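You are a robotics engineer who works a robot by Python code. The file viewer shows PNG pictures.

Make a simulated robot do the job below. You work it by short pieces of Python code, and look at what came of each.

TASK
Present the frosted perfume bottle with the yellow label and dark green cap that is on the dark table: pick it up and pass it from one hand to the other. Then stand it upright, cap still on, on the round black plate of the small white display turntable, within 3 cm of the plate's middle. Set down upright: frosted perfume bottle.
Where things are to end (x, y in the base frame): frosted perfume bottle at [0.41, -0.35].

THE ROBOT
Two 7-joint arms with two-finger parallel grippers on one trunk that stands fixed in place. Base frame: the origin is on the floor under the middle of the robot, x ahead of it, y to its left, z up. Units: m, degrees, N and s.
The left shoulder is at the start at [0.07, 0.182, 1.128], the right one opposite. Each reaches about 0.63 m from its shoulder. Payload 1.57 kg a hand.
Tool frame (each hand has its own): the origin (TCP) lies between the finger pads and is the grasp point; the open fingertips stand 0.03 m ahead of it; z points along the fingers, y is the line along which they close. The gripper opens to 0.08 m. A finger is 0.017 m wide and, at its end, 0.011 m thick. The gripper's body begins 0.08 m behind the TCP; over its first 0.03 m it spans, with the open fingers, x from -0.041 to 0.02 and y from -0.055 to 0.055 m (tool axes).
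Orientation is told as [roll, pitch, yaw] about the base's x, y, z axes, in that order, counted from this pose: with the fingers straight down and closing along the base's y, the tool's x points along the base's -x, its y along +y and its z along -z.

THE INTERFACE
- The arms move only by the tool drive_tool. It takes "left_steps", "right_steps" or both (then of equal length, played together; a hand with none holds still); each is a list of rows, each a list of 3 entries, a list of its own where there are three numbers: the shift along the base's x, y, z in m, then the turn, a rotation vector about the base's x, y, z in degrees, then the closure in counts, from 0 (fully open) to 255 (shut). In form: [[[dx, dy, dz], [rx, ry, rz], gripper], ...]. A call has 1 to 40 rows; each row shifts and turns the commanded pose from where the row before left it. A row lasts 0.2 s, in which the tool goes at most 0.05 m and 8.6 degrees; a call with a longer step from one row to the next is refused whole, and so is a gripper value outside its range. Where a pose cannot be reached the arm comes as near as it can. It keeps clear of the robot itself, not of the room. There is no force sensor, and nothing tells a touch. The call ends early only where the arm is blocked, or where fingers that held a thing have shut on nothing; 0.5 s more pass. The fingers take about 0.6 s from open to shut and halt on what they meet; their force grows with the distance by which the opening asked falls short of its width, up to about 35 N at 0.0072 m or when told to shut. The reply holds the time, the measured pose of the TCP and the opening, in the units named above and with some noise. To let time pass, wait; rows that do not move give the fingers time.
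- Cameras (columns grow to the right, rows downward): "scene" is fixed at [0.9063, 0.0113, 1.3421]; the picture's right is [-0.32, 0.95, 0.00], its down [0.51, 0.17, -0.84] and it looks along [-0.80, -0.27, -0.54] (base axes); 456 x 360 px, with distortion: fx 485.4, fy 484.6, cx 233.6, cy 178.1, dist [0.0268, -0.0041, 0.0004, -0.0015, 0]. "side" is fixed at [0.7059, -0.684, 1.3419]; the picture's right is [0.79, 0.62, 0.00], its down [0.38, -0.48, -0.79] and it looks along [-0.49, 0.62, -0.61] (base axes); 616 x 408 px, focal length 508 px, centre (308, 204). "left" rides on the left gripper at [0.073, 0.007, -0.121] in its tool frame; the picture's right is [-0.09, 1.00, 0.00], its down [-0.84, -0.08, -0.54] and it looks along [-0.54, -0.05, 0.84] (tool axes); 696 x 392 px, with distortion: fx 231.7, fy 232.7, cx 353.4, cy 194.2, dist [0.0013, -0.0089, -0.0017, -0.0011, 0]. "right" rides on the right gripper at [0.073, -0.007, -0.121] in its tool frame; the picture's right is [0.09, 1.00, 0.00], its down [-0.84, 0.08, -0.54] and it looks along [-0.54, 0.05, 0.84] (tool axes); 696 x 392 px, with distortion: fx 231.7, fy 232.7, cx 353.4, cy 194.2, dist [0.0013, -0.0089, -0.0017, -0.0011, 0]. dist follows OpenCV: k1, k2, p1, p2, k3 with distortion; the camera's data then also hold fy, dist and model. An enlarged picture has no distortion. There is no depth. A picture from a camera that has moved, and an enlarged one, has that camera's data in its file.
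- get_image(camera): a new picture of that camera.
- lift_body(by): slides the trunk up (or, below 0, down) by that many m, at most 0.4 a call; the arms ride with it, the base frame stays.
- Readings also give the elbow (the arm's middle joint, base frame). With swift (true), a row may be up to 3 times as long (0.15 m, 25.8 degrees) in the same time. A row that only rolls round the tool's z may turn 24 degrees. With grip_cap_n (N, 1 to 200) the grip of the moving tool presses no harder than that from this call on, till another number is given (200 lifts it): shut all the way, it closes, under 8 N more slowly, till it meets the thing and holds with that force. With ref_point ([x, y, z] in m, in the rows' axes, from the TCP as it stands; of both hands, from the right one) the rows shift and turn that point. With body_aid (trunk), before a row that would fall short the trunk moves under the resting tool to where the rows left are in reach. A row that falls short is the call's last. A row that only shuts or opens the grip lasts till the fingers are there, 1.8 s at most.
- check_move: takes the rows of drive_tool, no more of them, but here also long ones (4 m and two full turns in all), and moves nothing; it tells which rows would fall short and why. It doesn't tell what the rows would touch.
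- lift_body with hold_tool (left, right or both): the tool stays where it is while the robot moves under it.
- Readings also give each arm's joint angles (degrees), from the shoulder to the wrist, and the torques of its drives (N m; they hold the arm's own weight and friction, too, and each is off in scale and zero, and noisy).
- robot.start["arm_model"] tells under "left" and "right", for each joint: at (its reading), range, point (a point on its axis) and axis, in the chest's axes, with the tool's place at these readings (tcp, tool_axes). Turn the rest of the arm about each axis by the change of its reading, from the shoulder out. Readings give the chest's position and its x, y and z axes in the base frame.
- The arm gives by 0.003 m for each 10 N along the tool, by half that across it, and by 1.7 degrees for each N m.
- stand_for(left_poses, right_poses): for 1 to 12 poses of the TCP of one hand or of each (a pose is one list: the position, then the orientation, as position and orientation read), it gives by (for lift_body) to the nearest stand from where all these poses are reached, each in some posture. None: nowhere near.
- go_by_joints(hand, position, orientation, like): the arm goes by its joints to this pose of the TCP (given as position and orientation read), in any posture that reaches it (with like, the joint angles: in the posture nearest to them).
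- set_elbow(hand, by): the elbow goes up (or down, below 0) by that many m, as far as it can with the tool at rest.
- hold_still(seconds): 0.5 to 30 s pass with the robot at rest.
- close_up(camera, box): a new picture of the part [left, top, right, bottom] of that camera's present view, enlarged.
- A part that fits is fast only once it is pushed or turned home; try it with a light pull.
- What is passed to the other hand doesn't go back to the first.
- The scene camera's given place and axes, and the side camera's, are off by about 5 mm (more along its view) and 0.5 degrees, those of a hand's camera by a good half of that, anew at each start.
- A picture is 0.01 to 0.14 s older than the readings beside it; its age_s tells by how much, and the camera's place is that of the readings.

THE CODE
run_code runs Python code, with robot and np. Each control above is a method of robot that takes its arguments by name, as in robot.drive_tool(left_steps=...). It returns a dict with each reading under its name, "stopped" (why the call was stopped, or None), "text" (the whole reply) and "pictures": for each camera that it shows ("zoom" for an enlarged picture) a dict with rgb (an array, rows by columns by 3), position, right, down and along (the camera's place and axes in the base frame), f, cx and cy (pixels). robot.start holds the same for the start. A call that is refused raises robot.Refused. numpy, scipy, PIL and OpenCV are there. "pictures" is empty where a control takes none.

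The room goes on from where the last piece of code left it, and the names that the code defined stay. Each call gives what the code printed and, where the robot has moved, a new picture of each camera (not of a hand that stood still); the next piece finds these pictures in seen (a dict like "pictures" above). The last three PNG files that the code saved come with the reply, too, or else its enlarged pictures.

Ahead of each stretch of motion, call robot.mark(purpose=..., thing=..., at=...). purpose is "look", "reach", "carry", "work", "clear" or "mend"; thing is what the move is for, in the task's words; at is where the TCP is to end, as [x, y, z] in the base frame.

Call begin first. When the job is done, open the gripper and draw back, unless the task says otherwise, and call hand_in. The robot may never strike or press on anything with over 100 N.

Request:
begin()

```text
The code runs in /workdir/runs/start0.
time_s: 0.0
left_position: [0.3302, -0.0055, 1.0452]
left_orientation: [0.1, 0.1, 0.1]
left_gripper_width: 0.0799
left_joint angles: [113.1, 6.7, -85.5, 83.6, -67.8, 99.2, -100.3]
left_joint torques: [5.92, 0.92, 2.78, -0.87, 0.04, -0.03, -0.03]
left_elbow: [0.2695, 0.1865, 1.2173]
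right_position: [0.2231, -0.244, 1.0712]
right_orientation: [0.1, 0.1, 0.0]
right_gripper_width: 0.0798
right_joint angles: [13.6, 121.6, 19.7, 128.7, -44.7, 94.1, -137.8]
right_joint torques: [1.52, 2.33, 2.94, -2.06, 0.01, 0.0, 0.0]
right_elbow: [0.0585, -0.3626, 1.2515]
trunk travel left (down, up): [-0.766, 0.174]
chest position: [0.0021, -0.0013, 1.1282]
chest axes: [[1.0, 0.0004, -0.0019], [-0.0004, 1.0, 0.0014], [0.0019, -0.0014, 1.0]]
at 0 s; pictures: scene, right, left, side
```

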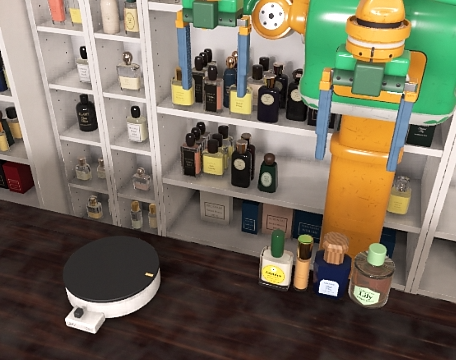

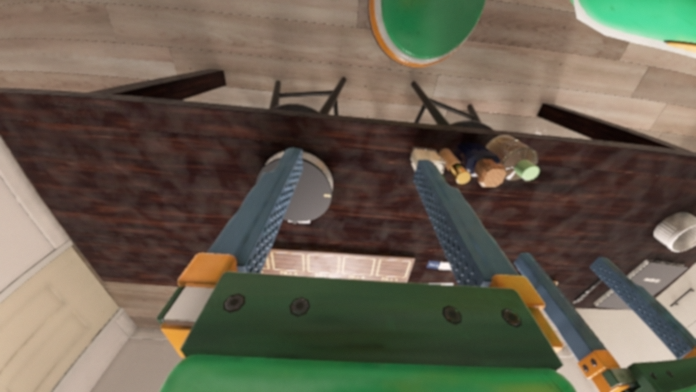

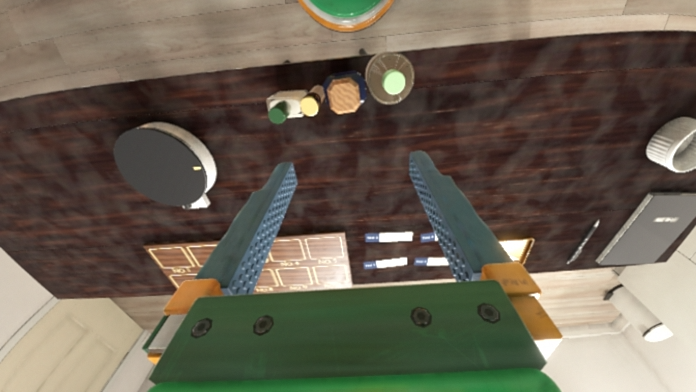

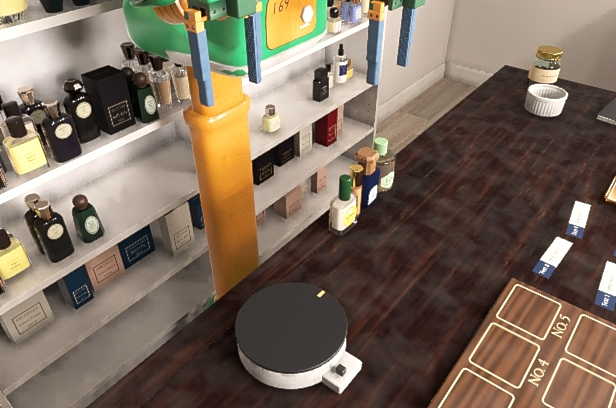

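```python
import json
from PIL import Image
s=robot.start
print(s.keys())
print(s['arm_model'])
for k,v in s['pictures'].items():
    print(k,{a:b for a,b in v.items() if a!='rgb'})
Z={}
Z['sc']=robot.close_up(camera='scene',box=[240,215,330,305])['pictures']['zoom']
Z['si']=robot.close_up(camera='side',box=[300,140,410,250])['pictures']['zoom']
Z['le']=robot.close_up(camera='left',box=[250,60,370,140])['pictures']['zoom']
for k,v in Z.items():
    print(k,v['rgb'].shape,{a:b for a,b in v.items() if a!='rgb'})
    Image.fromarray(v['rgb']).save(k+'.png')
```

```text
dict_keys(['stopped', 'text', 'time_s', 'left_position', 'left_orientation', 'left_gripper_width', 'left_joint angles', 'left_joint torques', 'left_elbow', 'right_position', 'right_orientation', 'right_gripper_width', 'right_joint angles', 'right_joint torques', 'right_elbow', 'trunk travel left (down, up)', 'chest position', 'chest axes', 'pictures', 'arm_model'])
{'left': {'at': [113.08, 6.66, -85.51, 83.59, -67.78, 99.17, -100.31], 'range': [[-66.0, 170.0], [-23.0, 147.0], [-147.0, 147.0], [2.0, 144.0], [-164.0, 164.0], [-115.0, 115.0], [-172.0, 172.0]], 'point': [[0.0679, 0.1314, -0.0003], [0.0679, 0.1836, -0.0003], [0.1277, 0.1913, 0.0253], [0.269, 0.1869, 0.0877], [0.3005, 0.1293, 0.1066], [0.3248, -0.0038, 0.1287], [0.3249, -0.0039, 0.0737]], 'axis': [[0.0, -1.0, 0.0014], [-0.3938, 0.0013, 0.9192], [-0.913, -0.1165, -0.391], [0.4009, -0.079, -0.9127], [-0.1769, 0.9708, -0.1617], [0.9837, 0.1797, 0.0023], [-0.0027, 0.0019, 1.0]], 'slides': [False, False, False, False, False, False, False], 'tcp': [0.3253, -0.0042, -0.0813], 'tool_axes': [[-1.0, -0.0007, -0.0027], [-0.0007, 1.0, -0.0019], [0.0027, -0.0019, -1.0]]}, 'right': {'at': [13.58, 121.58, 19.67, 128.74, -44.68, 94.08, -137.78], 'range': [[-66.0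, 170.0], [-23.0, 147.0], [-147.0, 147.0], [2.0, 144.0], [-164.0, 164.0], [-115.0, 115.0], [-172.0, 172.0]], 'point': [[0.0679, -0.1282, 0.0001], [0.0679, -0.1804, 0.0002], [0.0598, -0.2362, 0.0336], [0.0598, -0.3624, 0.1228], [0.1171, -0.3315, 0.1434], [0.2183, -0.2395, 0.1532], [0.2185, -0.2397, 0.0982]], 'axis': [[0.0, -1.0, 0.0014], [-0.9716, -0.0003, -0.2366], [-0.1239, -0.8512, 0.5101], [-0.5169, 0.4942, 0.699], [0.7383, 0.6707, 0.0718], [-0.6722, 0.7403, -0.0032], [0.0027, -0.0019, -1.0]], 'slides': [False, False, False, False, False, False, False], 'tcp': [0.2189, -0.24, -0.0568], 'tool_axes': [[-1.0, -0.0004, -0.0027], [-0.0004, 1.0, -0.0019], [0.0027, -0.0019, -1.0]]}}
scene {'position': array([0.9063, 0.0113, 1.3421]), 'right': array([-0.3169,  0.9485,  0.    ]), 'down': array([ 0.5085,  0.1699, -0.8441]), 'along': array([-0.8006, -0.2675, -0.5361]), 'f': 485.4, 'cx': 233.6, 'cy': 178.1, 'fy': 484.6, 'dist': array([ 0.0268, -0.0041,  0.0004, -0.0015,  0.    ]), 'model': 'radial', 'age_s': 0.042}
right {'position': array([ 0.1497, -0.2485,  1.1906]), 'right': array([-0.0931,  0.9957,  0.001 ]), 'down': array([0.8367, 0.0777, 0.5421]), 'along': array([ 0.5397,  0.0513, -0.8403]), 'f': 231.7, 'cx': 353.4, 'cy': 194.2, 'fy': 232.7, 'dist': array([ 0.0013, -0.0089, -0.0017, -0.0011,  0.    ]), 'model': 'radial', 'age_s': 0.023}
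left {'position': array([ 2.5640e-01, -6.0000e-04,  1.1667e+00]), 'right': array([0.0921, 0.9957, 0.0012]), 'down': array([ 0.8381, -0.0781,  0.5399]), 'along': array([ 0.5377, -0.0488, -0.8417]), 'f': 231.7, 'cx': 353.4, 'cy': 194.2, 'fy': 232.7, 'dist': array([ 0.0013, -0.0089, -0.0017, -0.0011,  0.    ]), 'model': 'radial', 'age_s': 0.036}
side {'position': array([ 0.7059, -0.684 ,  1.3419]), 'right': array([0.7856, 0.6188, 0.    ]), 'down': array([ 0.3768, -0.4783, -0.7932]), 'along': array([-0.4908,  0.6231, -0.6089]), 'f': 508.3, 'cx': 308.0, 'cy': 204.0, 'age_s': 0.039}
sc (360, 456, 3) {'position': array([0.9063, 0.0113, 1.3421]), 'right': array([-0.3169,  0.9485,  0.    ]), 'down': array([ 0.5085,  0.1699, -0.8441]), 'along': array([-0.8006, -0.2675, -0.5361]), 'f': 1941.9, 'cx': 22.3, 'cy': -147.7, 'age_s': 0.042}
si (408, 616, 3) {'position': array([ 0.7059, -0.684 ,  1.3419]), 'right': array([0.7856, 0.6188, 0.    ]), 'down': array([ 0.3768, -0.4783, -0.7932]), 'along': array([-0.4908,  0.6231, -0.6089]), 'f': 1885.4, 'cx': 133.7, 'cy': 237.4, 'age_s': 0.039}
le (390, 696, 3) {'position': array([ 2.5640e-01, -6.0000e-04,  1.1667e+00]), 'right': array([0.0921, 0.9957, 0.0012]), 'down': array([ 0.8381, -0.0781,  0.5399]), 'along': array([ 0.5377, -0.0488, -0.8417]), 'f': 1135.2, 'cx': 559.9, 'cy': 653.1, 'age_s': 0.036}
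at 0 s; pictures: sc.png, si.png, le.png
```

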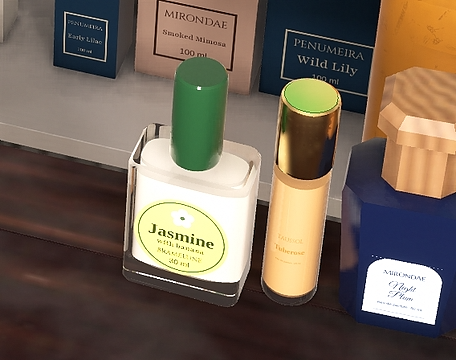

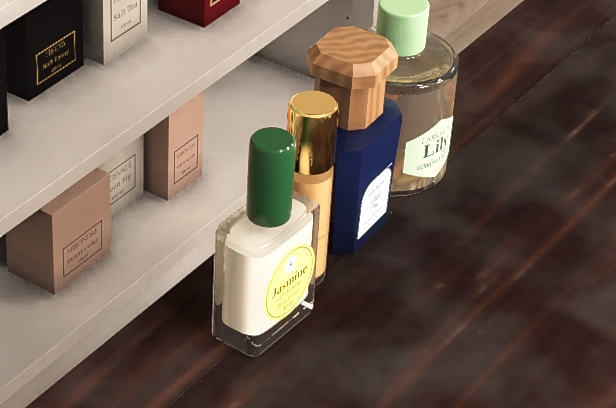

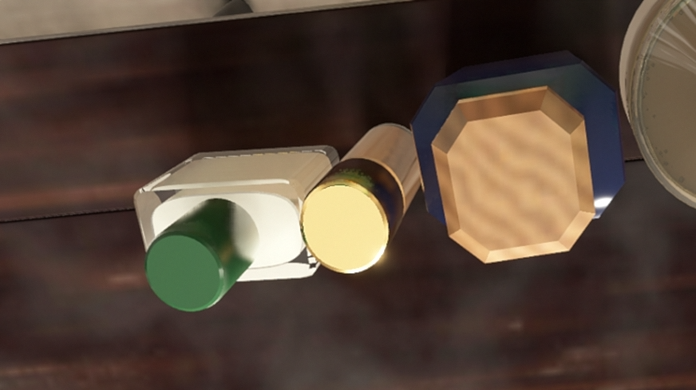

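```python
import cv2
from scipy.spatial.transform import Rotation as Rot
def ray(c,u,v):
    if c.get('dist') is not None:
        K=np.array([[c['f'],0,c['cx']],[0,c.get('fy',c['f']),c['cy']],[0,0,1]])
        x,y=cv2.undistortPoints(np.array([[[u,v]]],float),K,np.array(c['dist'],float))[0,0]
    else:
        x=(u-c['cx'])/c['f'];y=(v-c['cy'])/c['f']
    d=c['right']*x+c['down']*y+c['along']
    return np.array(c['position']),d/np.linalg.norm(d)
def tri(obs):
    A=np.zeros((3,3));b=np.zeros(3);R=[ray(*o) for o in obs]
    for p,d in R:
        M=np.eye(3)-np.outer(d,d);A+=M;b+=M@p
    X=np.linalg.solve(A,b)
    return X.round(4),[round(float(np.linalg.norm(np.cross(X-p,d))),4) for p,d in R]
def onz(c,u,v,z):
    p,d=ray(c,u,v);return (p+d*(z-p[2])/d[2]).round(4)
def proj(c,X):
    d=np.array(X)-c['position'];x=d@c['right']/(d@c['along']);y=d@c['down']/(d@c['along'])
    if c.get('dist') is not None:
        k1,k2,p1,p2,k3=c['dist'];r=x*x+y*y;g=1+k1*r+k2*r*r
        x,y=x*g+2*p1*x*y+p2*(r+2*x*x),y*g+p1*(r+2*y*y)+2*p2*x*y
    return np.array([c['cx']+c['f']*x,c['cy']+c.get('fy',c['f'])*y])
print('captop',tri([(Z['sc'],202,74),(Z['si'],272,140),(Z['le'],184,272)]))
print('gold top',tri([(Z['sc'],311,95),(Z['si'],313,105),(Z['le'],345,227)]))
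print('bottom front -y',tri([(Z['sc'],124,277),(Z['si'],254,357)]))
print('bottom front +y',tri([(Z['sc'],233,308),(Z['si'],314,311)]))
Z['sct']=robot.close_up(camera='scene',box=[50,225,175,340])['pictures']['zoom']
Z['sit']=robot.close_up(camera='side',box=[220,270,380,400])['pictures']['zoom']
Z['let']=robot.close_up(camera='left',box=[100,110,230,220])['pictures']['zoom']
for k in ['sct','sit','let']:
    Image.fromarray(Z[k]['rgb']).save(k+'.png')
```

```text
captop (array([ 0.3253, -0.1059,  0.8661]), [0.0034, 0.0028, 0.003])
gold top (array([ 0.319 , -0.0638,  0.8609]), [0.0038, 0.0028, 0.0032])
bottom front -y (array([ 0.3427, -0.1328,  0.767 ]), [0.0002, 0.0002])
bottom front +y (array([ 0.3449, -0.0866,  0.766 ]), [0.0001, 0.0001])
at 0 s; pictures: sct.png, sit.png, let.png
```

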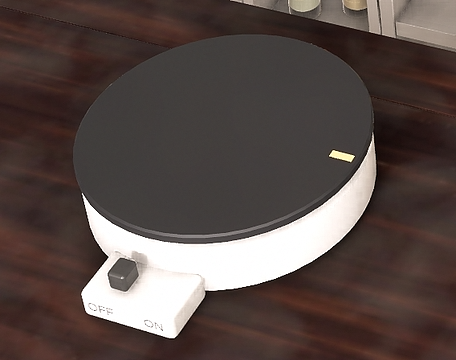

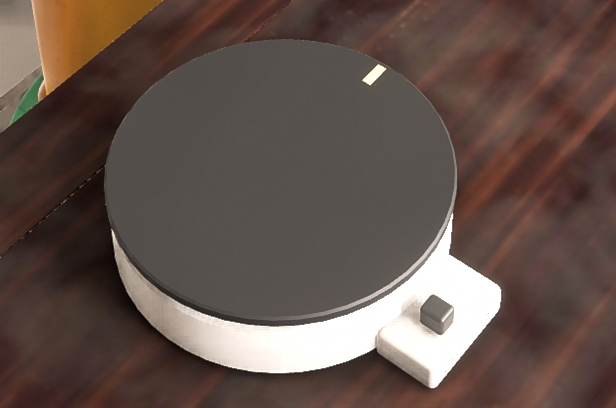

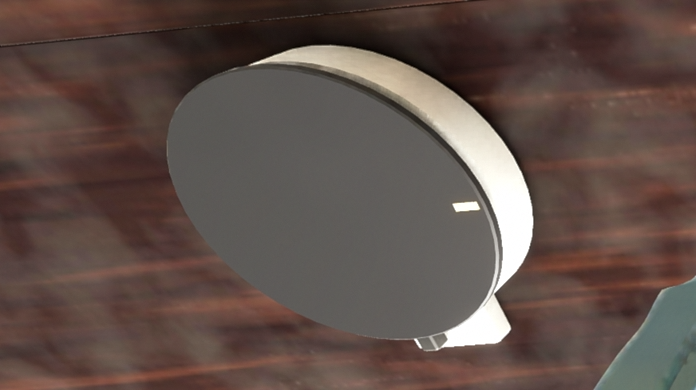

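```python
print('mark',tri([(Z['sct'],342,156),(Z['sit'],374,74.5),(Z['let'],466,207)]))
print('mark 2cams',tri([(Z['sct'],342,156),(Z['sit'],374,74.5)]))
print('mark sc le',tri([(Z['sct'],342,156),(Z['let'],466,207)]))
print('mark si le',tri([(Z['sit'],374,74.5),(Z['let'],466,207)]))
print('knob',tri([(Z['sct'],122,268),(Z['sit'],437,307)]))
print('captop 2',tri([(Z['sc'],202,74),(Z['si'],272,140)]))
def circ(P):
    P=np.array(P)[:,:2];A=np.c_[2*P,np.ones(len(P))];b=(P**2).sum(1);s=np.linalg.lstsq(A,b,rcond=None)[0]
    r=np.sqrt(s[2]+s[0]**2+s[1]**2);return s[:2].round(4),round(r,4),np.abs(np.linalg.norm(P-s[:2],axis=1)-r).max().round(4)
for z in (0.795,0.80,0.805):
    print(z,circ([onz(Z['sct'],u,v,z) for u,v in [(74,155),(250,35),(373,112),(190,235),(120,72),(330,191),(100,208)]]),
      circ([onz(Z['sit'],u,v,z) for u,v in [(105,180),(285,40),(456,172),(280,318),(160,283),(410,268)]]),
      circ([onz(Z['let'],u,v,z) for u,v in [(167,145),(260,65),(497,255),(400,339),(400,112),(250,277)]]))
Z['ri']=robot.close_up(camera='right',box=[390,125,490,205])['pictures']['zoom']
Z['rit']=robot.close_up(camera='right',box=[250,135,360,235])['pictures']['zoom']
Z['sc2']=robot.close_up(camera='scene',box=[245,226,310,296])['pictures']['zoom']
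Z['si2']=robot.close_up(camera='side',box=[310,170,380,240])['pictures']['zoom']
for k in ['sc2','si2']:
    im=Image.fromarray(Z[k]['rgb']);im.resize((im.width*2,im.height*2),Image.LANCZOS).save(k+'.png')
Image.fromarray(np.vstack([Z['ri']['rgb'],Z['rit']['rgb']])).save('ri.png')
```

```text
mark (array([ 0.4142, -0.2887,  0.8042]), [0.0036, 0.0031, 0.0034])
mark 2cams (array([ 0.4186, -0.2897,  0.8095]), [0.0, 0.0])
mark sc le (array([ 0.4124, -0.2918,  0.801 ]), [0.0025, 0.0025])
mark si le (array([ 0.4131, -0.2859,  0.8029]), [0.0022, 0.0022])
knob (array([ 0.505 , -0.362 ,  0.7949]), [0.0004, 0.0004])
captop 2 (array([ 0.3301, -0.1083,  0.8701]), [0.0001, 0.0001])
0.795 (array([ 0.4046, -0.3662]), np.float64(0.0768), np.float64(0.0025)) (array([ 0.4111, -0.3464]), np.float64(0.075), np.float64(0.0005)) (array([ 0.413, -0.359]), np.float64(0.0759), np.float64(0.0018))
0.8 (array([ 0.4092, -0.3627]), np.float64(0.0761), np.float64(0.0025)) (array([ 0.4138, -0.3495]), np.float64(0.0744), np.float64(0.0005)) (array([ 0.4109, -0.3542]), np.float64(0.0749), np.float64(0.0018))
0.805 (array([ 0.4138, -0.3593]), np.float64(0.0754), np.float64(0.0025)) (array([ 0.4165, -0.3526]), np.float64(0.0737), np.float64(0.0006)) (array([ 0.4088, -0.3494]), np.float64(0.0739), np.float64(0.0017))
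at 0 s; pictures: sc2.png, si2.png, ri.png
```

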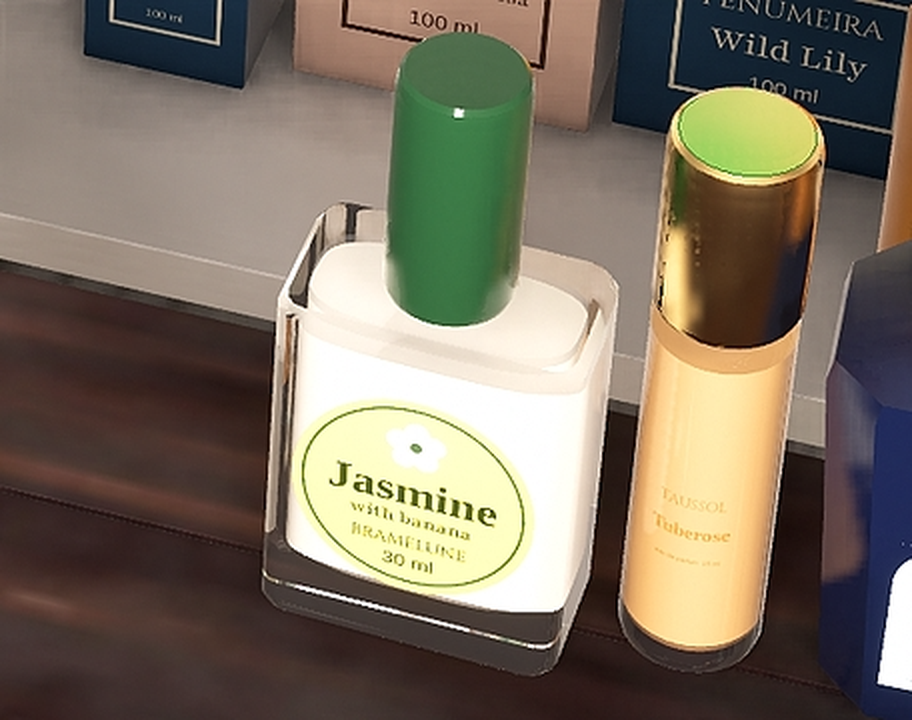

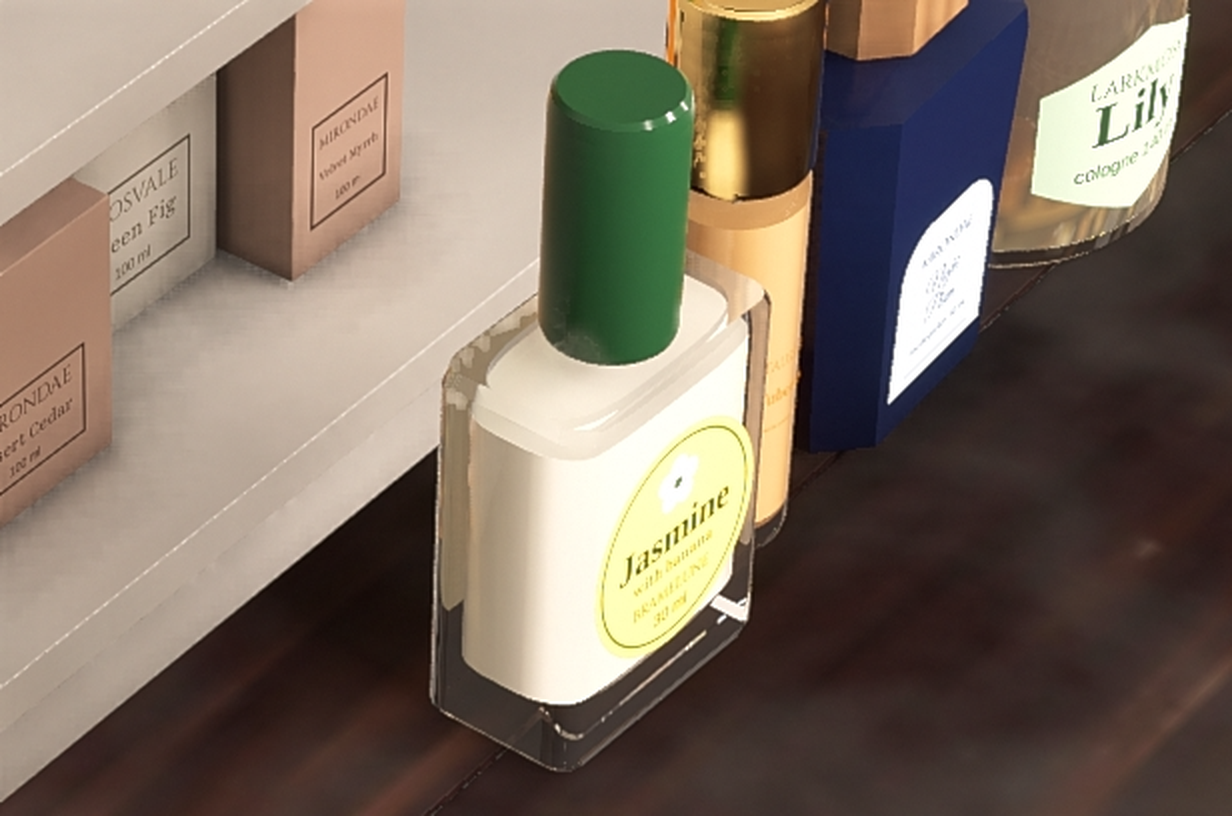

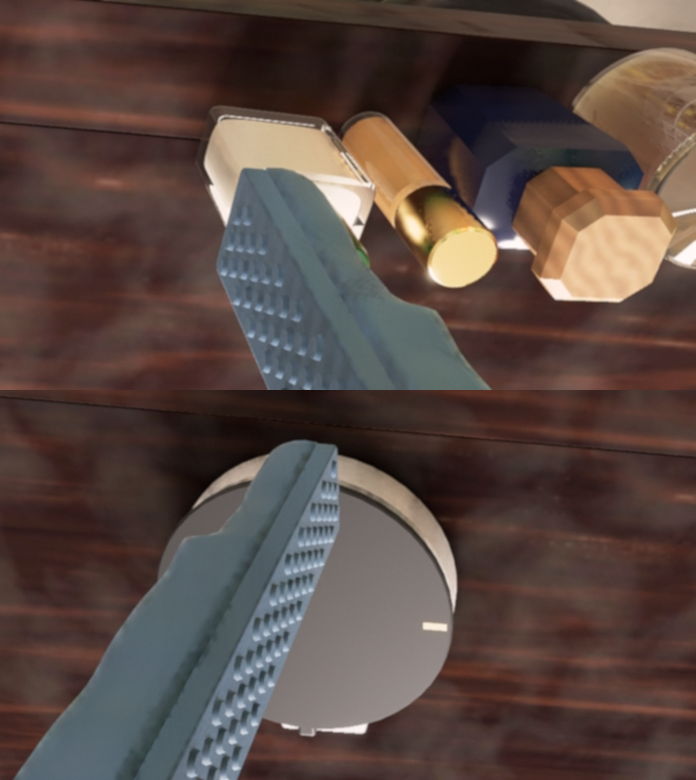

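```python
print('mark',tri([(Z['rit'],435,627-390),(Z['let'],466,207)]))
print('mark4',tri([(Z['rit'],435,627-390),(Z['let'],466,207),(Z['sct'],342,156),(Z['sit'],374,74.5)]))
print('gold',tri([(Z['ri'],462,257),(Z['le'],345,227)]))
from scipy.optimize import least_squares
camof={'sc':0,'sct':0,'sc2':0,'si':1,'sit':1,'si2':1,'le':2,'let':2,'ri':3,'rit':3}
pts={'mark':[('rit',435,237),('let',466,207),('sct',342,156),('sit',374,74.5)],
'gold':[('ri',462,257),('le',345,227),('sc',311,95),('si',313,105)],
'cap':[('sc2',465/2,72/2),('si2',621/2,87/2),('le',184,272)],
'wood':[('ri',607,249),('le',513,180),('si',357,48)],
'knob':[('sct',122,268),('sit',437,307)],
'flower':[('sc2',416/2,448/2),('si2',678/2,482/2)]}
def adj(c,p):
    R=Rot.from_rotvec(p[3:]).as_matrix();d=dict(c);d['position']=c['position']+p[:3]
    for k in('right','down','along'):d[k]=R@c[k]
    return d
names=list(pts)
def res(x):
    P=x[:24].reshape(4,6);X=x[24:].reshape(-1,3);r=[]
    for i,n in enumerate(names):
        for k,u,v in pts[n]:
            p,d=ray(adj(Z[k],P[camof[k]]),u,v);r+=list(np.cross(X[i]-p,d)/0.0004)
    for j in range(4):
        sc=1 if j<2 else .55
        r+=list(P[j,:3]/(.004*sc))+list(P[j,3:]/(np.radians(.35)*sc))
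    return r
x0=np.r_[np.zeros(24),np.concatenate([tri([(Z[k],u,v) for k,u,v in pts[n]])[0] for n in names])]
o=least_squares(res,x0);PC=o.x[:24].reshape(4,6)
print(PC.round(4),o.cost);print(dict(zip(names,o.x[24:].reshape(-1,3).round(4))))
A={k:adj(Z[k],PC[camof[k]]) for k in camof}
print('bf-y',tri([(A['sc2'],272/2,610/2),(A['si2'],564/2,772/2)]))
print('bf+y',tri([(A['sc2'],550/2,674/2),(A['si2'],748/2,630/2)]))
print('tf+y',tri([(A['sc2'],590/2,366/2),(A['si2'],767/2,298/2)]))
for z in (0.758,0.762):
  print(z,[onz(A['si2'],u/2,v/2,z) for u,v in[(432,708),(564,772),(748,630)]],[onz(A['ri'],u,v,z) for u,v in[(214,106),(322,118)]],[onz(A['le'],u,v,z) for u,v in[(196,153),(335,146)]])
for z in (0.825,0.83):
  print(z,[onz(A['si2'],u/2,v/2,z) for u,v in[(445,368),(767,295)]],[onz(A['sc2'],u/2,v/2,z) for u,v in[(280,298),(332,204),(615,274)]],[onz(A['le'],u,v,z) for u,v in[(135,193),(316,276)]])
for z in (0.80,0.803,0.805):
    print(z,circ([onz(A['sct'],u,v,z) for u,v in [(74,155),(250,35),(373,112),(190,235),(330,191),(100,208)]]),
      circ([onz(A['sit'],u,v,z) for u,v in [(105,180),(285,40),(456,172),(280,318),(160,283),(410,268)]]),
      circ([onz(A['let'],u,v,z) for u,v in [(167,145),(260,65),(497,255),(400,339),(400,112),(250,277)]]))
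```

```text
mark (array([ 0.4037, -0.2765,  0.8139]), [0.0029, 0.0029])
mark4 (array([ 0.4124, -0.285 ,  0.8026]), [0.0092, 0.0023, 0.008, 0.0024])
gold (array([ 0.3125, -0.0588,  0.869 ]), [0.0027, 0.0027])
[[-0.0013  0.0035 -0.002   0.0056  0.0002 -0.0049]
 [-0.0017  0.0033 -0.0002 -0.0028  0.0004  0.0028]
 [-0.0001  0.0027 -0.0005  0.0031  0.0003  0.0005]
 [ 0.001  -0.0047  0.0012 -0.0028 -0.0014 -0.0034]] 19.719156966121695
{'mark': array([ 0.4115, -0.2835,  0.8011]), 'gold': array([ 0.3168, -0.0585,  0.8585]), 'cap': array([ 0.3228, -0.1009,  0.8639]), 'wood': array([ 0.3089, -0.013 ,  0.8625]), 'knob': array([ 0.4991, -0.3563,  0.7866]), 'flower': array([ 0.3366, -0.1015,  0.7996])}
bf-y (array([ 0.3341, -0.1237,  0.7562]), [0.0008, 0.0008])
bf+y (array([ 0.3356, -0.078 ,  0.7563]), [0.0006, 0.0006])
tf+y (array([ 0.3335, -0.0767,  0.8191]), [0.0014, 0.0014])
0.758 [array([ 0.3102, -0.1251,  0.758 ]), array([ 0.3344, -0.1247,  0.758 ]), array([ 0.3374, -0.0803,  0.758 ])] [array([ 0.3095, -0.1223,  0.758 ]), array([ 0.3105, -0.0776,  0.758 ])] [array([ 0.3088, -0.1226,  0.758 ]), array([ 0.3109, -0.0762,  0.758 ])]
0.762 [array([ 0.3129, -0.1289,  0.762 ]), array([ 0.3369, -0.1285,  0.762 ]), array([ 0.3399, -0.0845,  0.762 ])] [array([ 0.308 , -0.1235,  0.762 ]), array([ 0.3091, -0.0792,  0.762 ])] [array([ 0.3082, -0.1214,  0.762 ]), array([ 0.3104, -0.0754,  0.762 ])]
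0.825 [array([ 0.3123, -0.1275,  0.825 ]), array([ 0.3388, -0.0842,  0.825 ])] [array([ 0.338 , -0.1241,  0.825 ]), array([ 0.3141, -0.1222,  0.825 ]), array([ 0.3162, -0.0764,  0.825 ])] [array([ 0.3088, -0.1221,  0.825 ]), array([ 0.3362, -0.0759,  0.825 ])]
0.83 [array([ 0.3161, -0.1328,  0.83  ]), array([ 0.3424, -0.09  ,  0.83  ])] [array([ 0.3435, -0.1227,  0.83  ]), array([ 0.3199, -0.1209,  0.83  ]), array([ 0.3219, -0.0755,  0.83  ])] [array([ 0.3081, -0.1202,  0.83  ]), array([ 0.3351, -0.0747,  0.83  ])]
0.8 (array([ 0.4104, -0.35  ]), np.float64(0.0748), np.float64(0.0007)) (array([ 0.4115, -0.3492]), np.float64(0.0742), np.float64(0.0006)) (array([ 0.4102, -0.3487]), np.float64(0.0745), np.float64(0.0019))
0.803 (array([ 0.4131, -0.3479]), np.float64(0.0743), np.float64(0.0008)) (array([ 0.4132, -0.351 ]), np.float64(0.0738), np.float64(0.0006)) (array([ 0.409 , -0.3458]), np.float64(0.0738), np.float64(0.0018))
0.805 (array([ 0.415 , -0.3466]), np.float64(0.0741), np.float64(0.0008)) (array([ 0.4143, -0.3523]), np.float64(0.0735), np.float64(0.0005)) (array([ 0.4081, -0.3439]), np.float64(0.0735), np.float64(0.0019))
at 0 s; pictures: none, as the robot has not moved
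```

```python
R0=np.diag([-1.,1,-1])
def RO(o): return Rot.from_euler('xyz',o,degrees=True)
def bez(P,t):
    P=[np.array(p,float) for p in P]
    while len(P)>1:P=[(1-t)*a+t*b for a,b in zip(P[:-1],P[1:])]
    return P[0]
def ease(t,a=0.25):
    t=min(max(t,0),1);v=1/(1-a)
    return v*t*t/(2*a) if t<a else (1-v*(1-t)**2/(2*a) if t>1-a else v*(t-a/2))
def path(P,o0,o1,n,g0,g1=None,rspan=(0,1)):
    g1=g0 if g1 is None else g1
    rv=(RO(o1)*RO(o0).inv()).as_rotvec(degrees=True);rows=[];pp=np.array(P[0],float);sp=0
    for i in range(1,n+1):
        t=i/n;p=bez(P,ease(t));s_=ease((t-rspan[0])/(rspan[1]-rspan[0]))
        rows.append([(p-pp).tolist(),(rv*(s_-sp)).tolist(),int(round(g0+(g1-g0)*t))]);pp=p;sp=s_
    return rows
def mx(rows): return round(max(np.linalg.norm(r[0]) for r in rows),4),round(max(np.linalg.norm(r[1]) for r in rows),2)
def show(r):
    for k,v in r.items():
        if k not in('pictures','text','arm_model'):print(k,v)
L0=np.array(s['left_position']);R0p=np.array(s['right_position'])
B=np.array([0.323,-0.101])
l1=path([L0,[B[0],B[1],1.02],[B[0],B[1],0.915]],s['left_orientation'],[0,0,87.5],14,0,40)
l2=[[[0,0,-0.103],[0,0,0],40]]
l3=[[[0,0,0.12],[0,0,0],255],[[0.03,0.01,0.03],[0,0,62.5],255]]
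print(mx(l1));print(robot.check_move(left_steps=l1+l2+l3)['text'])
oR=[0,-63,60];a=RO(oR).apply([0,0,-1]);print(a)
H=np.array([0.353,-0.091,0.942])
r1=path([R0p,H-0.09*a],s['right_orientation'],oR,14,0)
print(mx(r1));print(robot.check_move(right_steps=r1)['text'])
print(robot.stand_for(left_poses=[[0.323,-0.101,0.812,0,0,87.5],[0.353,-0.091,0.962,0,0,150]],right_poses=[list(H)+oR,[0.41,-0.35,0.835,0,-63,0]])['text'])
g1=robot.close_up(camera='scene',box=[270,0,456,180])['pictures']['zoom']
g2=robot.close_up(camera='side',box=[140,0,440,130])['pictures']['zoom']
```

```text
(np.float64(0.0171), np.float64(8.32))
every row is in reach
[ 0.44550326  0.77163428 -0.4539905 ]
(np.float64(0.0144), np.float64(8.08))
right hand would fall short: row 7, 8, 9, 11, 12, 13 (row 7: joint 4 at its end (1 is at the shoulder); short by 0.01 m and 5.0 degrees; another posture of the arm reaches the last pose; with body_aid the robot looks for a place from which the rows are in reach)
by: 0.0
at 0 s; pictures: scene, side, 015_zoom.png, 016_zoom.png
```

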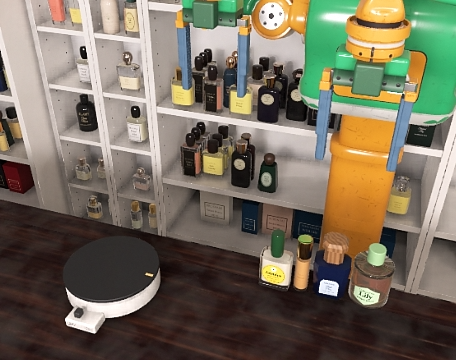

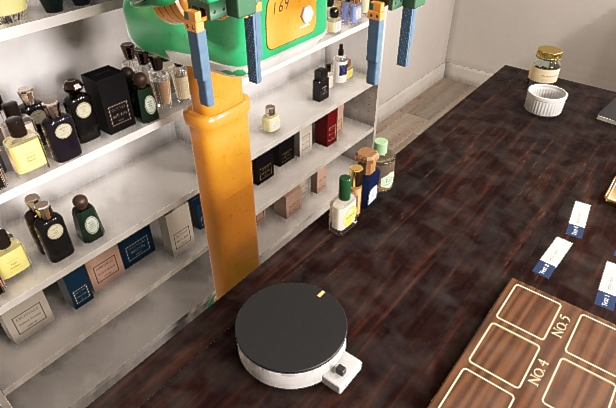

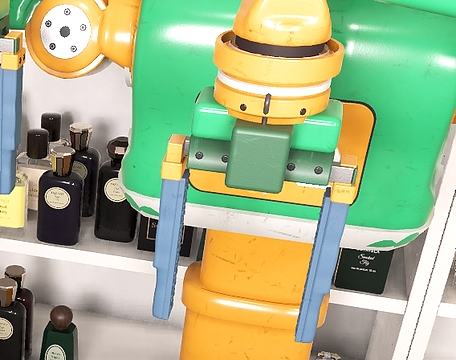

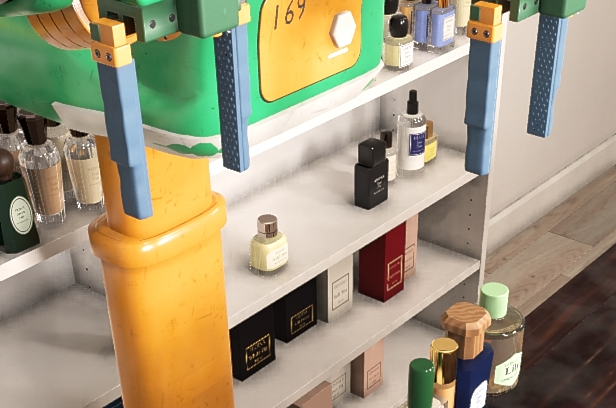

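```python
def ax(o): return RO(o).apply([0,0,-1])
def seg(p0,p1,o0,o1,g): return [[(np.array(p1)-p0).tolist(),(RO(o1)*RO(o0).inv()).as_rotvec(degrees=True).tolist(),g]]
for phi,H in [(60,[0.36,-0.09,0.93]),(70,[0.36,-0.09,0.93]),(50,[0.36,-0.09,0.93]),(60,[0.36,-0.09,0.91])]:
    H=np.array(H);oR=[0,-62,phi];a=ax(oR);pre=H-0.085*a
    r1=path([R0p,[0.33,-0.25,0.99],pre],s['right_orientation'],oR,14,0)
    T=np.array([0.41,-0.35,0.836]);oT=[0,-62,0]
    r2=seg(pre,H,oR,oR,0)+path([H,[0.41,-0.35,0.94],T+[0,0,0.02]],oR,oT,14,255)+seg(T+[0,0,0.02],T,oT,oT,255)+seg(T,T-0.09*ax(oT)+[0,0,0.04],oT,oT,0)
    print(phi,H,robot.check_move(right_steps=r1+r2)['text'])
    print('  left',robot.check_move(left_steps=l1+l2+[[[0,0,0.06],[0,0,0],255]]+seg([0.323,-0.101,0.872],H+[0,0,0.02],[0,0,87.5],[0,0,90+phi],255))['text'])
```

```text
60 [ 0.36 -0.09  0.93] right hand would fall short: row 9, 10, 11, 12, 13, 14, 15, 16, 17, 18, 19, 20, 21, 22, 23, 24, 25, 26, 27, 28, 29 (row 9: joint 7 at its end (1 is at the shoulder); short by 0.017 m and 9.0 degrees; another posture of the arm reaches the last pose; with body_aid the robot looks for a place from which the rows are in reach)
  left every row is in reach
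70 [ 0.36 -0.09  0.93] right hand would fall short: row 8, 9, 10, 11, 12, 13, 14, 15, 16, 17, 18, 19, 20, 21, 22, 23, 24, 25, 26, 27, 28, 29, 30, 31 (row 8: the arm would meet the robot's body; short by 0.012 m and 7.0 degrees; another posture of the arm reaches the last pose; with body_aid the robot looks for a place from which the rows are in reach)
  left every row is in reach
50 [ 0.36 -0.09  0.93] right hand would fall short: row 9, 10, 11, 12, 13, 14, 15, 16, 17, 19, 20, 21, 22, 23 (row 9: joint 4, 7 at its end (1 is at the shoulder); short by 0.004 m and 2.0 degrees; another posture of the arm reaches the last pose; with body_aid the robot looks for a place from which the rows are in reach)
  left every row is in reach
60 [ 0.36 -0.09  0.91] right hand would fall short: row 8, 9, 10, 11, 12, 13, 14, 15, 16, 17, 18, 19, 20, 21, 22, 23, 24, 25, 26, 27, 28 (row 8: joint 7 at its end (1 is at the shoulder); short by 0.005 m and 3.0 degrees; another posture of the arm reaches the last pose; with body_aid the robot looks for a place from which the rows are in reach)
  left every row is in reach
at 0 s; pictures: scene, side
```

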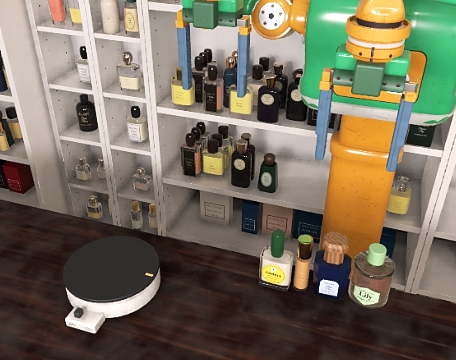

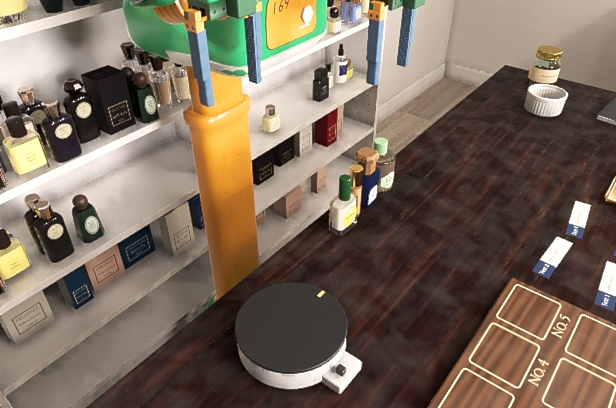

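```python
for phi,H,ph2 in [(60,[0.36,-0.09,0.93],0),(75,[0.36,-0.09,0.93],0),(90,[0.36,-0.09,0.93],0),(75,[0.36,-0.09,0.95],-10)]:
    H=np.array(H);oR=[0,75,phi-180];a=ax(oR);pre=H-0.085*a
    r1=path([R0p,[0.33,-0.25,0.98],pre],s['right_orientation'],oR,21,0)
    T=np.array([0.41,-0.35,0.836]);oT=[0,75,ph2-180]
    r2=seg(pre,H,oR,oR,0)+path([H,[0.41,-0.35,0.94],T+[0,0,0.02]],oR,oT,15,255)+seg(T+[0,0,0.02],T,oT,oT,255)+seg(T,T-0.08*ax(oT)+[0,0,0.02],oT,oT,0)
    print(phi,H,a.round(2),mx(r1),robot.check_move(right_steps=r1+r2)['text'])
    print('  left',robot.check_move(left_steps=l1+l2+[[[0,0,0.06],[0,0,0],255]]+seg([0.323,-0.101,0.872],H+[0,0,0.02],[0,0,87.5],[0,0,90+phi],255))['text'])
```

```text
60 [ 0.36 -0.09  0.93] [ 0.48  0.84 -0.26] (np.float64(0.0148), np.float64(8.46)) every row is in reach
  left every row is in reach
75 [ 0.36 -0.09  0.93] [ 0.25  0.93 -0.26] (np.float64(0.0151), np.float64(7.76)) right hand would fall short: row 33, 34, 35 (row 33: joint 1, 7 at its end (1 is at the shoulder); short by 0.014 m and 6.0 degrees; another posture of the arm reaches the last pose; with body_aid the robot looks for a place from which the rows are in reach)
  left every row is in reach
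90 [ 0.36 -0.09  0.93] [-0.    0.97 -0.26] (np.float64(0.0155), np.float64(7.09)) right hand would fall short: row 17, 18, 19, 20, 21, 22, 23, 24, 25, 26, 27, 28, 33 (row 17: joint 1 at its end (1 is at the shoulder); short by 0.004 m and 2.0 degrees; another posture of the arm reaches the last pose; with body_aid the robot looks for a place from which the rows are in reach)
  left every row is in reach
75 [ 0.36 -0.09  0.95] [ 0.25  0.93 -0.26] (np.float64(0.0148), np.float64(7.76)) right hand would fall short: row 31, 32, 33, 34, 35, 36, 37, 38, 39 (row 31: joint 7 at its end (1 is at the shoulder); short by 0.004 m and 1.0 degrees; another posture of the arm reaches the last pose; with body_aid the robot looks for a place from which the rows are in reach)
  left every row is in reach
at 0 s; pictures: scene, side
```

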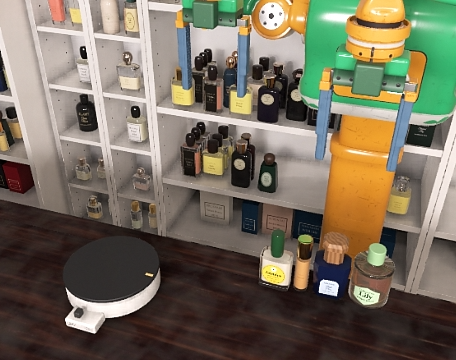

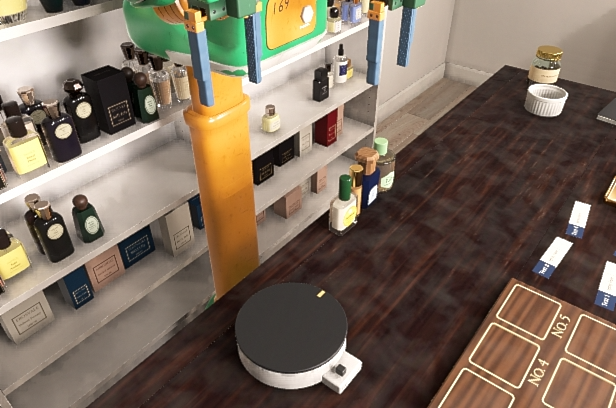

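```python
AM=s['arm_model'];CH=np.array(s['chest position'])
def fk(h,q):
    m=AM[h];R=np.eye(3);t=np.zeros(3);P=[]
    for i in range(7):
        p=np.array(m['point'][i]);a=np.array(m['axis'][i]);P.append(R@p+t+CH)
        Ri=Rot.from_rotvec(a/np.linalg.norm(a)*np.radians(q[i]-m['at'][i])).as_matrix()
        t=t+R@(p-Ri@p);R=R@Ri
    return R@np.array(m['tcp'])+t+CH,R@np.array(m['tool_axes']).T,P
def ik(h,p,R,q0,w=0.0):
    rg=np.array(AM[h]['range']);mid=rg.mean(1);hw=(rg[:,1]-rg[:,0])/2
    def f(q):
        x,Q,_=fk(h,q);return np.r_[(x-p)*1000,Rot.from_matrix(Q@R.T).as_rotvec(degrees=True)*3,(q-q0)*0.03,w*((q-mid)/hw)**4]
    o=least_squares(f,np.clip(q0,rg[:,0]+.01,rg[:,1]-.01),bounds=(rg[:,0],rg[:,1]));return o.x,np.linalg.norm(o.fun[:6])
def sim(h,rows,p,o,q,ev=3,w=0.3):
    R=RO(o).as_matrix()@R0;p=np.array(p,float);q=np.array(q,float)
    for i,r in enumerate(rows):
        p=p+r[0];R=Rot.from_rotvec(r[1],degrees=True).as_matrix()@R;q,e=ik(h,p,R,q,w)
        if i%ev==ev-1 or i==len(rows)-1:print(i+1,p.round(3),q.round(0),round(e,1),'elbow',fk(h,q)[2][3].round(2))
for phi,th in[(60,75),(50,72)]:
    H=np.array([0.36,-0.09,0.93]);oR=[0,th,phi-180];a=ax(oR);pre=H-0.085*a
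    r1=path([R0p,[0.33,-0.25,0.98],pre],s['right_orientation'],oR,21,0)
    T=np.array([0.41,-0.35,0.836]);oT=[0,th,-180]
    r2=seg(pre,H,oR,oR,0)+path([H,[0.41,-0.35,0.94],T+[0,0,0.02]],oR,oT,15,255)+seg(T+[0,0,0.02],T,oT,oT,255)+seg(T,T-0.08*ax(oT)+[0,0,0.02],oT,oT,0)
    sim('right',r1+r2,R0p,s['right_orientation'],s['right_joint angles'])
    print(robot.check_move(right_steps=r1+r2)['text'])
P=s['pictures']
print('shelf bottle',tri([(P['scene'],268,178),(P['side'],88,222)]))
print('table edge',onz(P['left'],200,75,.757),onz(P['left'],600,36,.757),onz(P['right'],100,96,.757))
```

```text
3 [ 0.234 -0.244  1.061] [   9.  120.   17.  124.  -46.   92. -137.] 0.0 elbow [ 0.07 -0.37  1.25]
6 [ 0.263 -0.242  1.035] [  -2.  116.   12.  113.  -43.   86. -134.] 0.0 elbow [ 0.1  -0.38  1.23]
9 [ 0.29  -0.233  1.008] [ -14.  111.   10.  102.  -35.   80. -129.] 0.0 elbow [ 0.11 -0.38  1.2 ]
12 [ 0.309 -0.218  0.985] [ -19.  102.    6.  100.  -28.   71. -122.] 0.0 elbow [ 0.11 -0.39  1.17]
15 [ 0.318 -0.195  0.967] [  -6.  100.  -20.  106.  -12.   54. -123.] 0.0 elbow [ 0.09 -0.4   1.15]
18 [ 0.32  -0.17   0.955] [  -0.  100.  -40.  117.   14.   39. -137.] 0.0 elbow [ 0.09 -0.4   1.15]
21 [ 0.319 -0.161  0.952] [   2.   99.  -47.  121.   25.   35. -145.] 0.0 elbow [ 0.08 -0.4   1.15]
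24 [ 0.365 -0.114  0.931] [  30.   79.  -66.  118.    6.   17. -128.] 0.0 elbow [ 0.11 -0.39  1.08]
27 [ 0.384 -0.214  0.928] [  22.   90.  -63.  109.   34.   28. -149.] 0.0 elbow [ 0.09 -0.4   1.11]
30 [ 0.4   -0.296  0.913] [  19.   91.  -67.  101.   57.   34. -164.] 0.0 elbow [ 0.08 -0.4   1.12]
33 [ 0.408 -0.341  0.884] [ -37.   69.    2.   99.   55.   17. -172.] 0.0 elbow [ 0.04 -0.39  1.05]
36 [ 0.41  -0.35   0.858] [ -28.   45.    8.   99.   37.    1. -172.] 0.0 elbow [ 0.02 -0.34  0.98]
39 [ 0.333 -0.35   0.877] [ -55.   40.   24.  114.   34.    7. -168.] 0.0 elbow [-0.05 -0.33  1.02]
every row is in reach
3 [ 0.234 -0.244  1.061] [  10.  120.   16.  124.  -46.   92. -137.] 0.0 elbow [ 0.07 -0.37  1.24]
6 [ 0.263 -0.242  1.035] [   2.  115.   10.  114.  -44.   86. -131.] 0.0 elbow [ 0.09 -0.38  1.22]
9 [ 0.289 -0.232  1.008] [  -2.  106.    3.  107.  -40.   78. -122.] 0.0 elbow [ 0.09 -0.39  1.19]
12 [ 0.305 -0.214  0.987] [   9.  104.  -22.  109.  -29.   62. -118.] 0.0 elbow [ 0.08 -0.4   1.18]
15 [ 0.312 -0.189  0.97 ] [  17.  106.  -47.  119.   -6.   41. -125.] 0.0 elbow [ 0.07 -0.4   1.18]
18 [ 0.31  -0.162  0.959] [  32.  104.  -73.  132.   24.   23. -147.] 0.0 elbow [ 0.06 -0.4   1.16]
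21 [ 0.308 -0.152  0.956] [  42.  103.  -87.  137.   43.   19. -165.] 0.0 elbow [ 0.05 -0.4   1.15]
24 [ 0.365 -0.114  0.931] [   2.   76.  -37.  129.   28.   -1. -151.] 0.0 elbow [ 0.09 -0.39  1.07]
27 [ 0.384 -0.214  0.928] [ -52.   80.   17.  119.   27.   11. -144.] 0.1 elbow [ 0.06 -0.4   1.09]
30 [ 0.4   -0.296  0.913] [ -52.   74.   20.  108.   26.   13. -141.] 0.0 elbow [ 0.04 -0.39  1.08]
33 [ 0.408 -0.341  0.884] [ -37.   61.   10.  103.   23.    5. -145.] 0.0 elbow [ 0.03 -0.38  1.03]
36 [ 0.41  -0.35   0.858] [ -29.   47.    9.  101.   16.   -4. -149.] 0.0 elbow [ 0.02 -0.34  0.99]
39 [ 0.334 -0.35   0.881] [ -57.   41.   27.  117.   15.    1. -147.] 0.0 elbow [-0.05 -0.33  1.02]
every row is in reach
shelf bottle (array([-0.2784, -0.2765,  0.5728]), [0.0017, 0.0017])
table edge [ 0.2741 -0.2451  0.757 ] [0.2758 0.3676 0.757 ] [ 0.266  -0.6863  0.757 ]
at 0 s; pictures: scene, side
```

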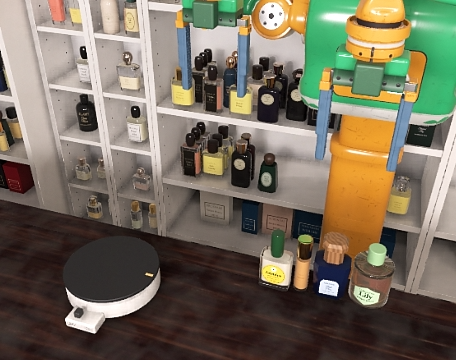

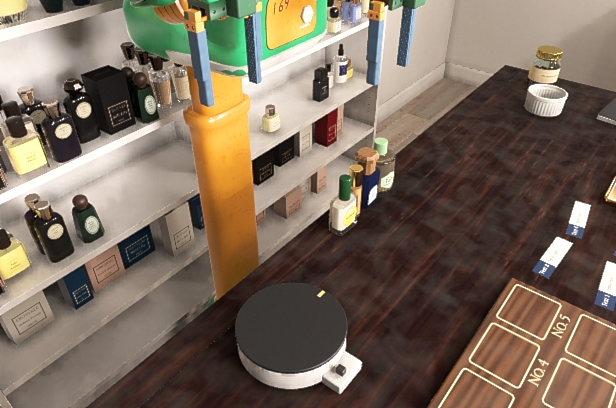

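```python
robot.mark(purpose='reach',thing='frosted perfume bottle',at=[0.323,-0.101,0.812])
l1=path([L0,[B[0],B[1],1.02],[B[0],B[1],0.915]],s['left_orientation'],[0,0,87.5],14,0)
r=robot.drive_tool(left_steps=l1);show(r)
c=robot.get_image(camera='left')['pictures']['left']
uv=proj(c,[B[0],B[1],0.82]);print(uv)
Z['l2']=robot.close_up(camera='left',box=[int(uv[0]-90),int(uv[1]-55),int(uv[0]+90),int(uv[1]+55)])['pictures']['zoom']
```

```text
stopped None
time_s 3.3
left_position [0.322, -0.1024, 0.9157]
left_orientation [-0.1, -0.1, 87.4]
left_gripper_width 0.0799
left_joint angles [101.6, -18.6, -105.4, 65.9, -72.1, 77.4, -11.4]
left_joint torques [5.73, 1.32, 2.77, -0.69, -0.01, -0.1, -0.04]
left_elbow [0.2674, 0.0905, 1.1643]
right_position [0.2229, -0.2433, 1.0715]
right_orientation [0.1, 0.1, 0.0]
right_gripper_width 0.0798
right_joint angles [13.5, 121.6, 19.7, 128.7, -44.6, 94.0, -137.8]
right_joint torques [1.02, 2.61, 3.12, -2.11, 0.02, -0.03, -0.01]
right_elbow [0.0585, -0.3626, 1.2515]
left joints allow a turn about the tool's z of [160.0, -190.0]
trunk travel left (down, up) [-0.766, 0.174]
chest position [0.0017, -0.0034, 1.128]
chest axes [[1.0, 0.0, -0.0018], [0.0, 1.0, 0.0021], [0.0018, -0.0021, 1.0]]
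[353.02108984 138.76198028]
at 3 s; pictures: scene, left, side, 041_zoom.png
```

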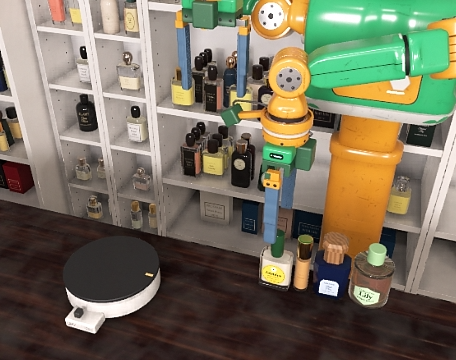

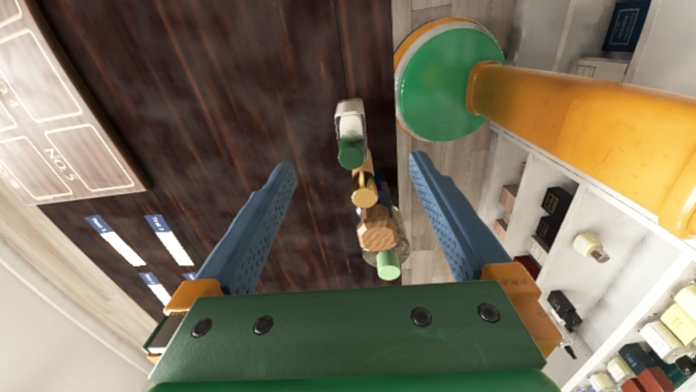

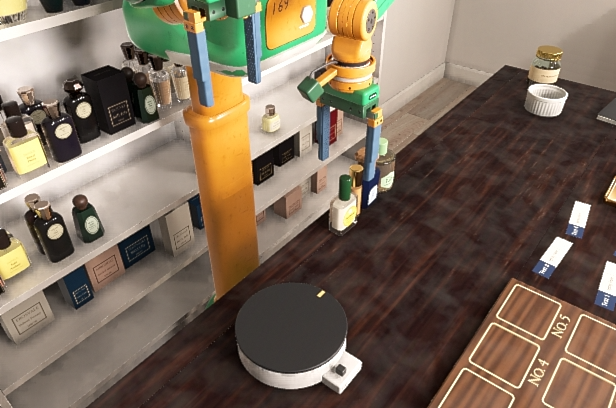

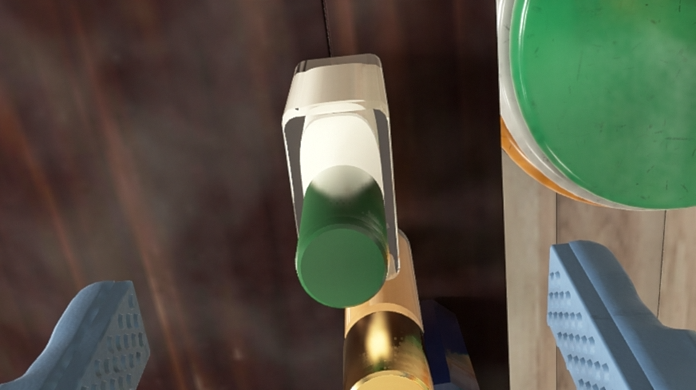

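```python
c=Z['l2']
print('cap',onz(c,341,267,0.864),tri([(c,341,267),(Z['le'],184,272)]),tri([(c,341,267),(A['sc2'],465/2,72/2),(A['si2'],621/2,87/2)]))
print('top edges',[onz(c,u,v,0.821) for u,v in[(282,125),(297,225),(389,115),(400,268),(335,101)]])
print('bottom',[onz(c,u,v,0.757) for u,v in[(295,66),(381,59),(338,56)]])
p=np.array(r['left_position']);R=RO(r['left_orientation']).as_matrix()@R0
for y in(-.04,.04):
    print([proj(c,p+R@[x,y,0.03]).round(0) for x in(.0085,-.0085)])
Z['sc3']=robot.close_up(camera='scene',box=[215,160,345,300])['pictures']['zoom']
Z['si3']=robot.close_up(camera='side',box=[290,100,410,240])['pictures']['zoom']
def box(c0,yaw,h=(0.0145,0.025),z=(0,0.065)):
    Rz=RO([0,0,yaw]).as_matrix();V=[np.array(c0)+Rz@[a*h[0],b*h[1],zz] for zz in z for a,b in[(-1,-1),(1,-1),(1,1),(-1,1)]]
    return [(V[i],V[j]) for i,j in[(0,1),(1,2),(2,3),(3,0),(4,5),(5,6),(6,7),(7,4),(0,4),(1,5),(2,6),(3,7)]]
def fing(rd,h):
    p=np.array(rd[h+'_position']);R=RO(rd[h+'_orientation']).as_matrix()@R0;w=rd[h+'_gripper_width']/2;E=[]
    for y in(-w,w):
        V=[p+R@v for v in([.0085,y,-.03],[.0085,y,.03],[-.0085,y,.03],[-.0085,y,-.03])];E+=list(zip(V[:-1],V[1:]))
    return E
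def draw(c,E,name,k=2):
    im=cv2.resize(np.ascontiguousarray(c['rgb']),None,fx=k,fy=k,interpolation=cv2.INTER_CUBIC)
    for a,b in E:cv2.line(im,tuple(int(x) for x in proj(c,a)*k),tuple(int(x) for x in proj(c,b)*k),(255,0,0),1)
    Image.fromarray(im).save(name)
E=box([B[0],B[1],.757],-2.5)+fing(r,'left')
draw(adj(Z['sc3'],PC[0]),E,'a.png');draw(adj(Z['si3'],PC[1]),E,'b.png');draw(c,E,'c.png')
```

```text
cap [ 0.3244 -0.1006  0.864 ] (array([ 0.3231, -0.103 ,  0.8689]), [0.001, 0.001]) (array([ 0.3236, -0.101 ,  0.8645]), [0.0008, 0.0004, 0.0009])
top edges [array([ 0.3369, -0.1224,  0.821 ]), array([ 0.3377, -0.0955,  0.821 ]), array([ 0.3096, -0.1212,  0.821 ]), array([ 0.3112, -0.0791,  0.821 ]), array([ 0.3227, -0.1264,  0.821 ])]
bottom [array([ 0.3371, -0.1241,  0.757 ]), array([ 0.3096, -0.1225,  0.757 ]), array([ 0.323 , -0.1252,  0.757 ])]
[array([144., 280.]), array([163., 354.])]
[array([553., 245.]), array([549., 323.])]
at 3 s; pictures: a.png, b.png, c.png
```

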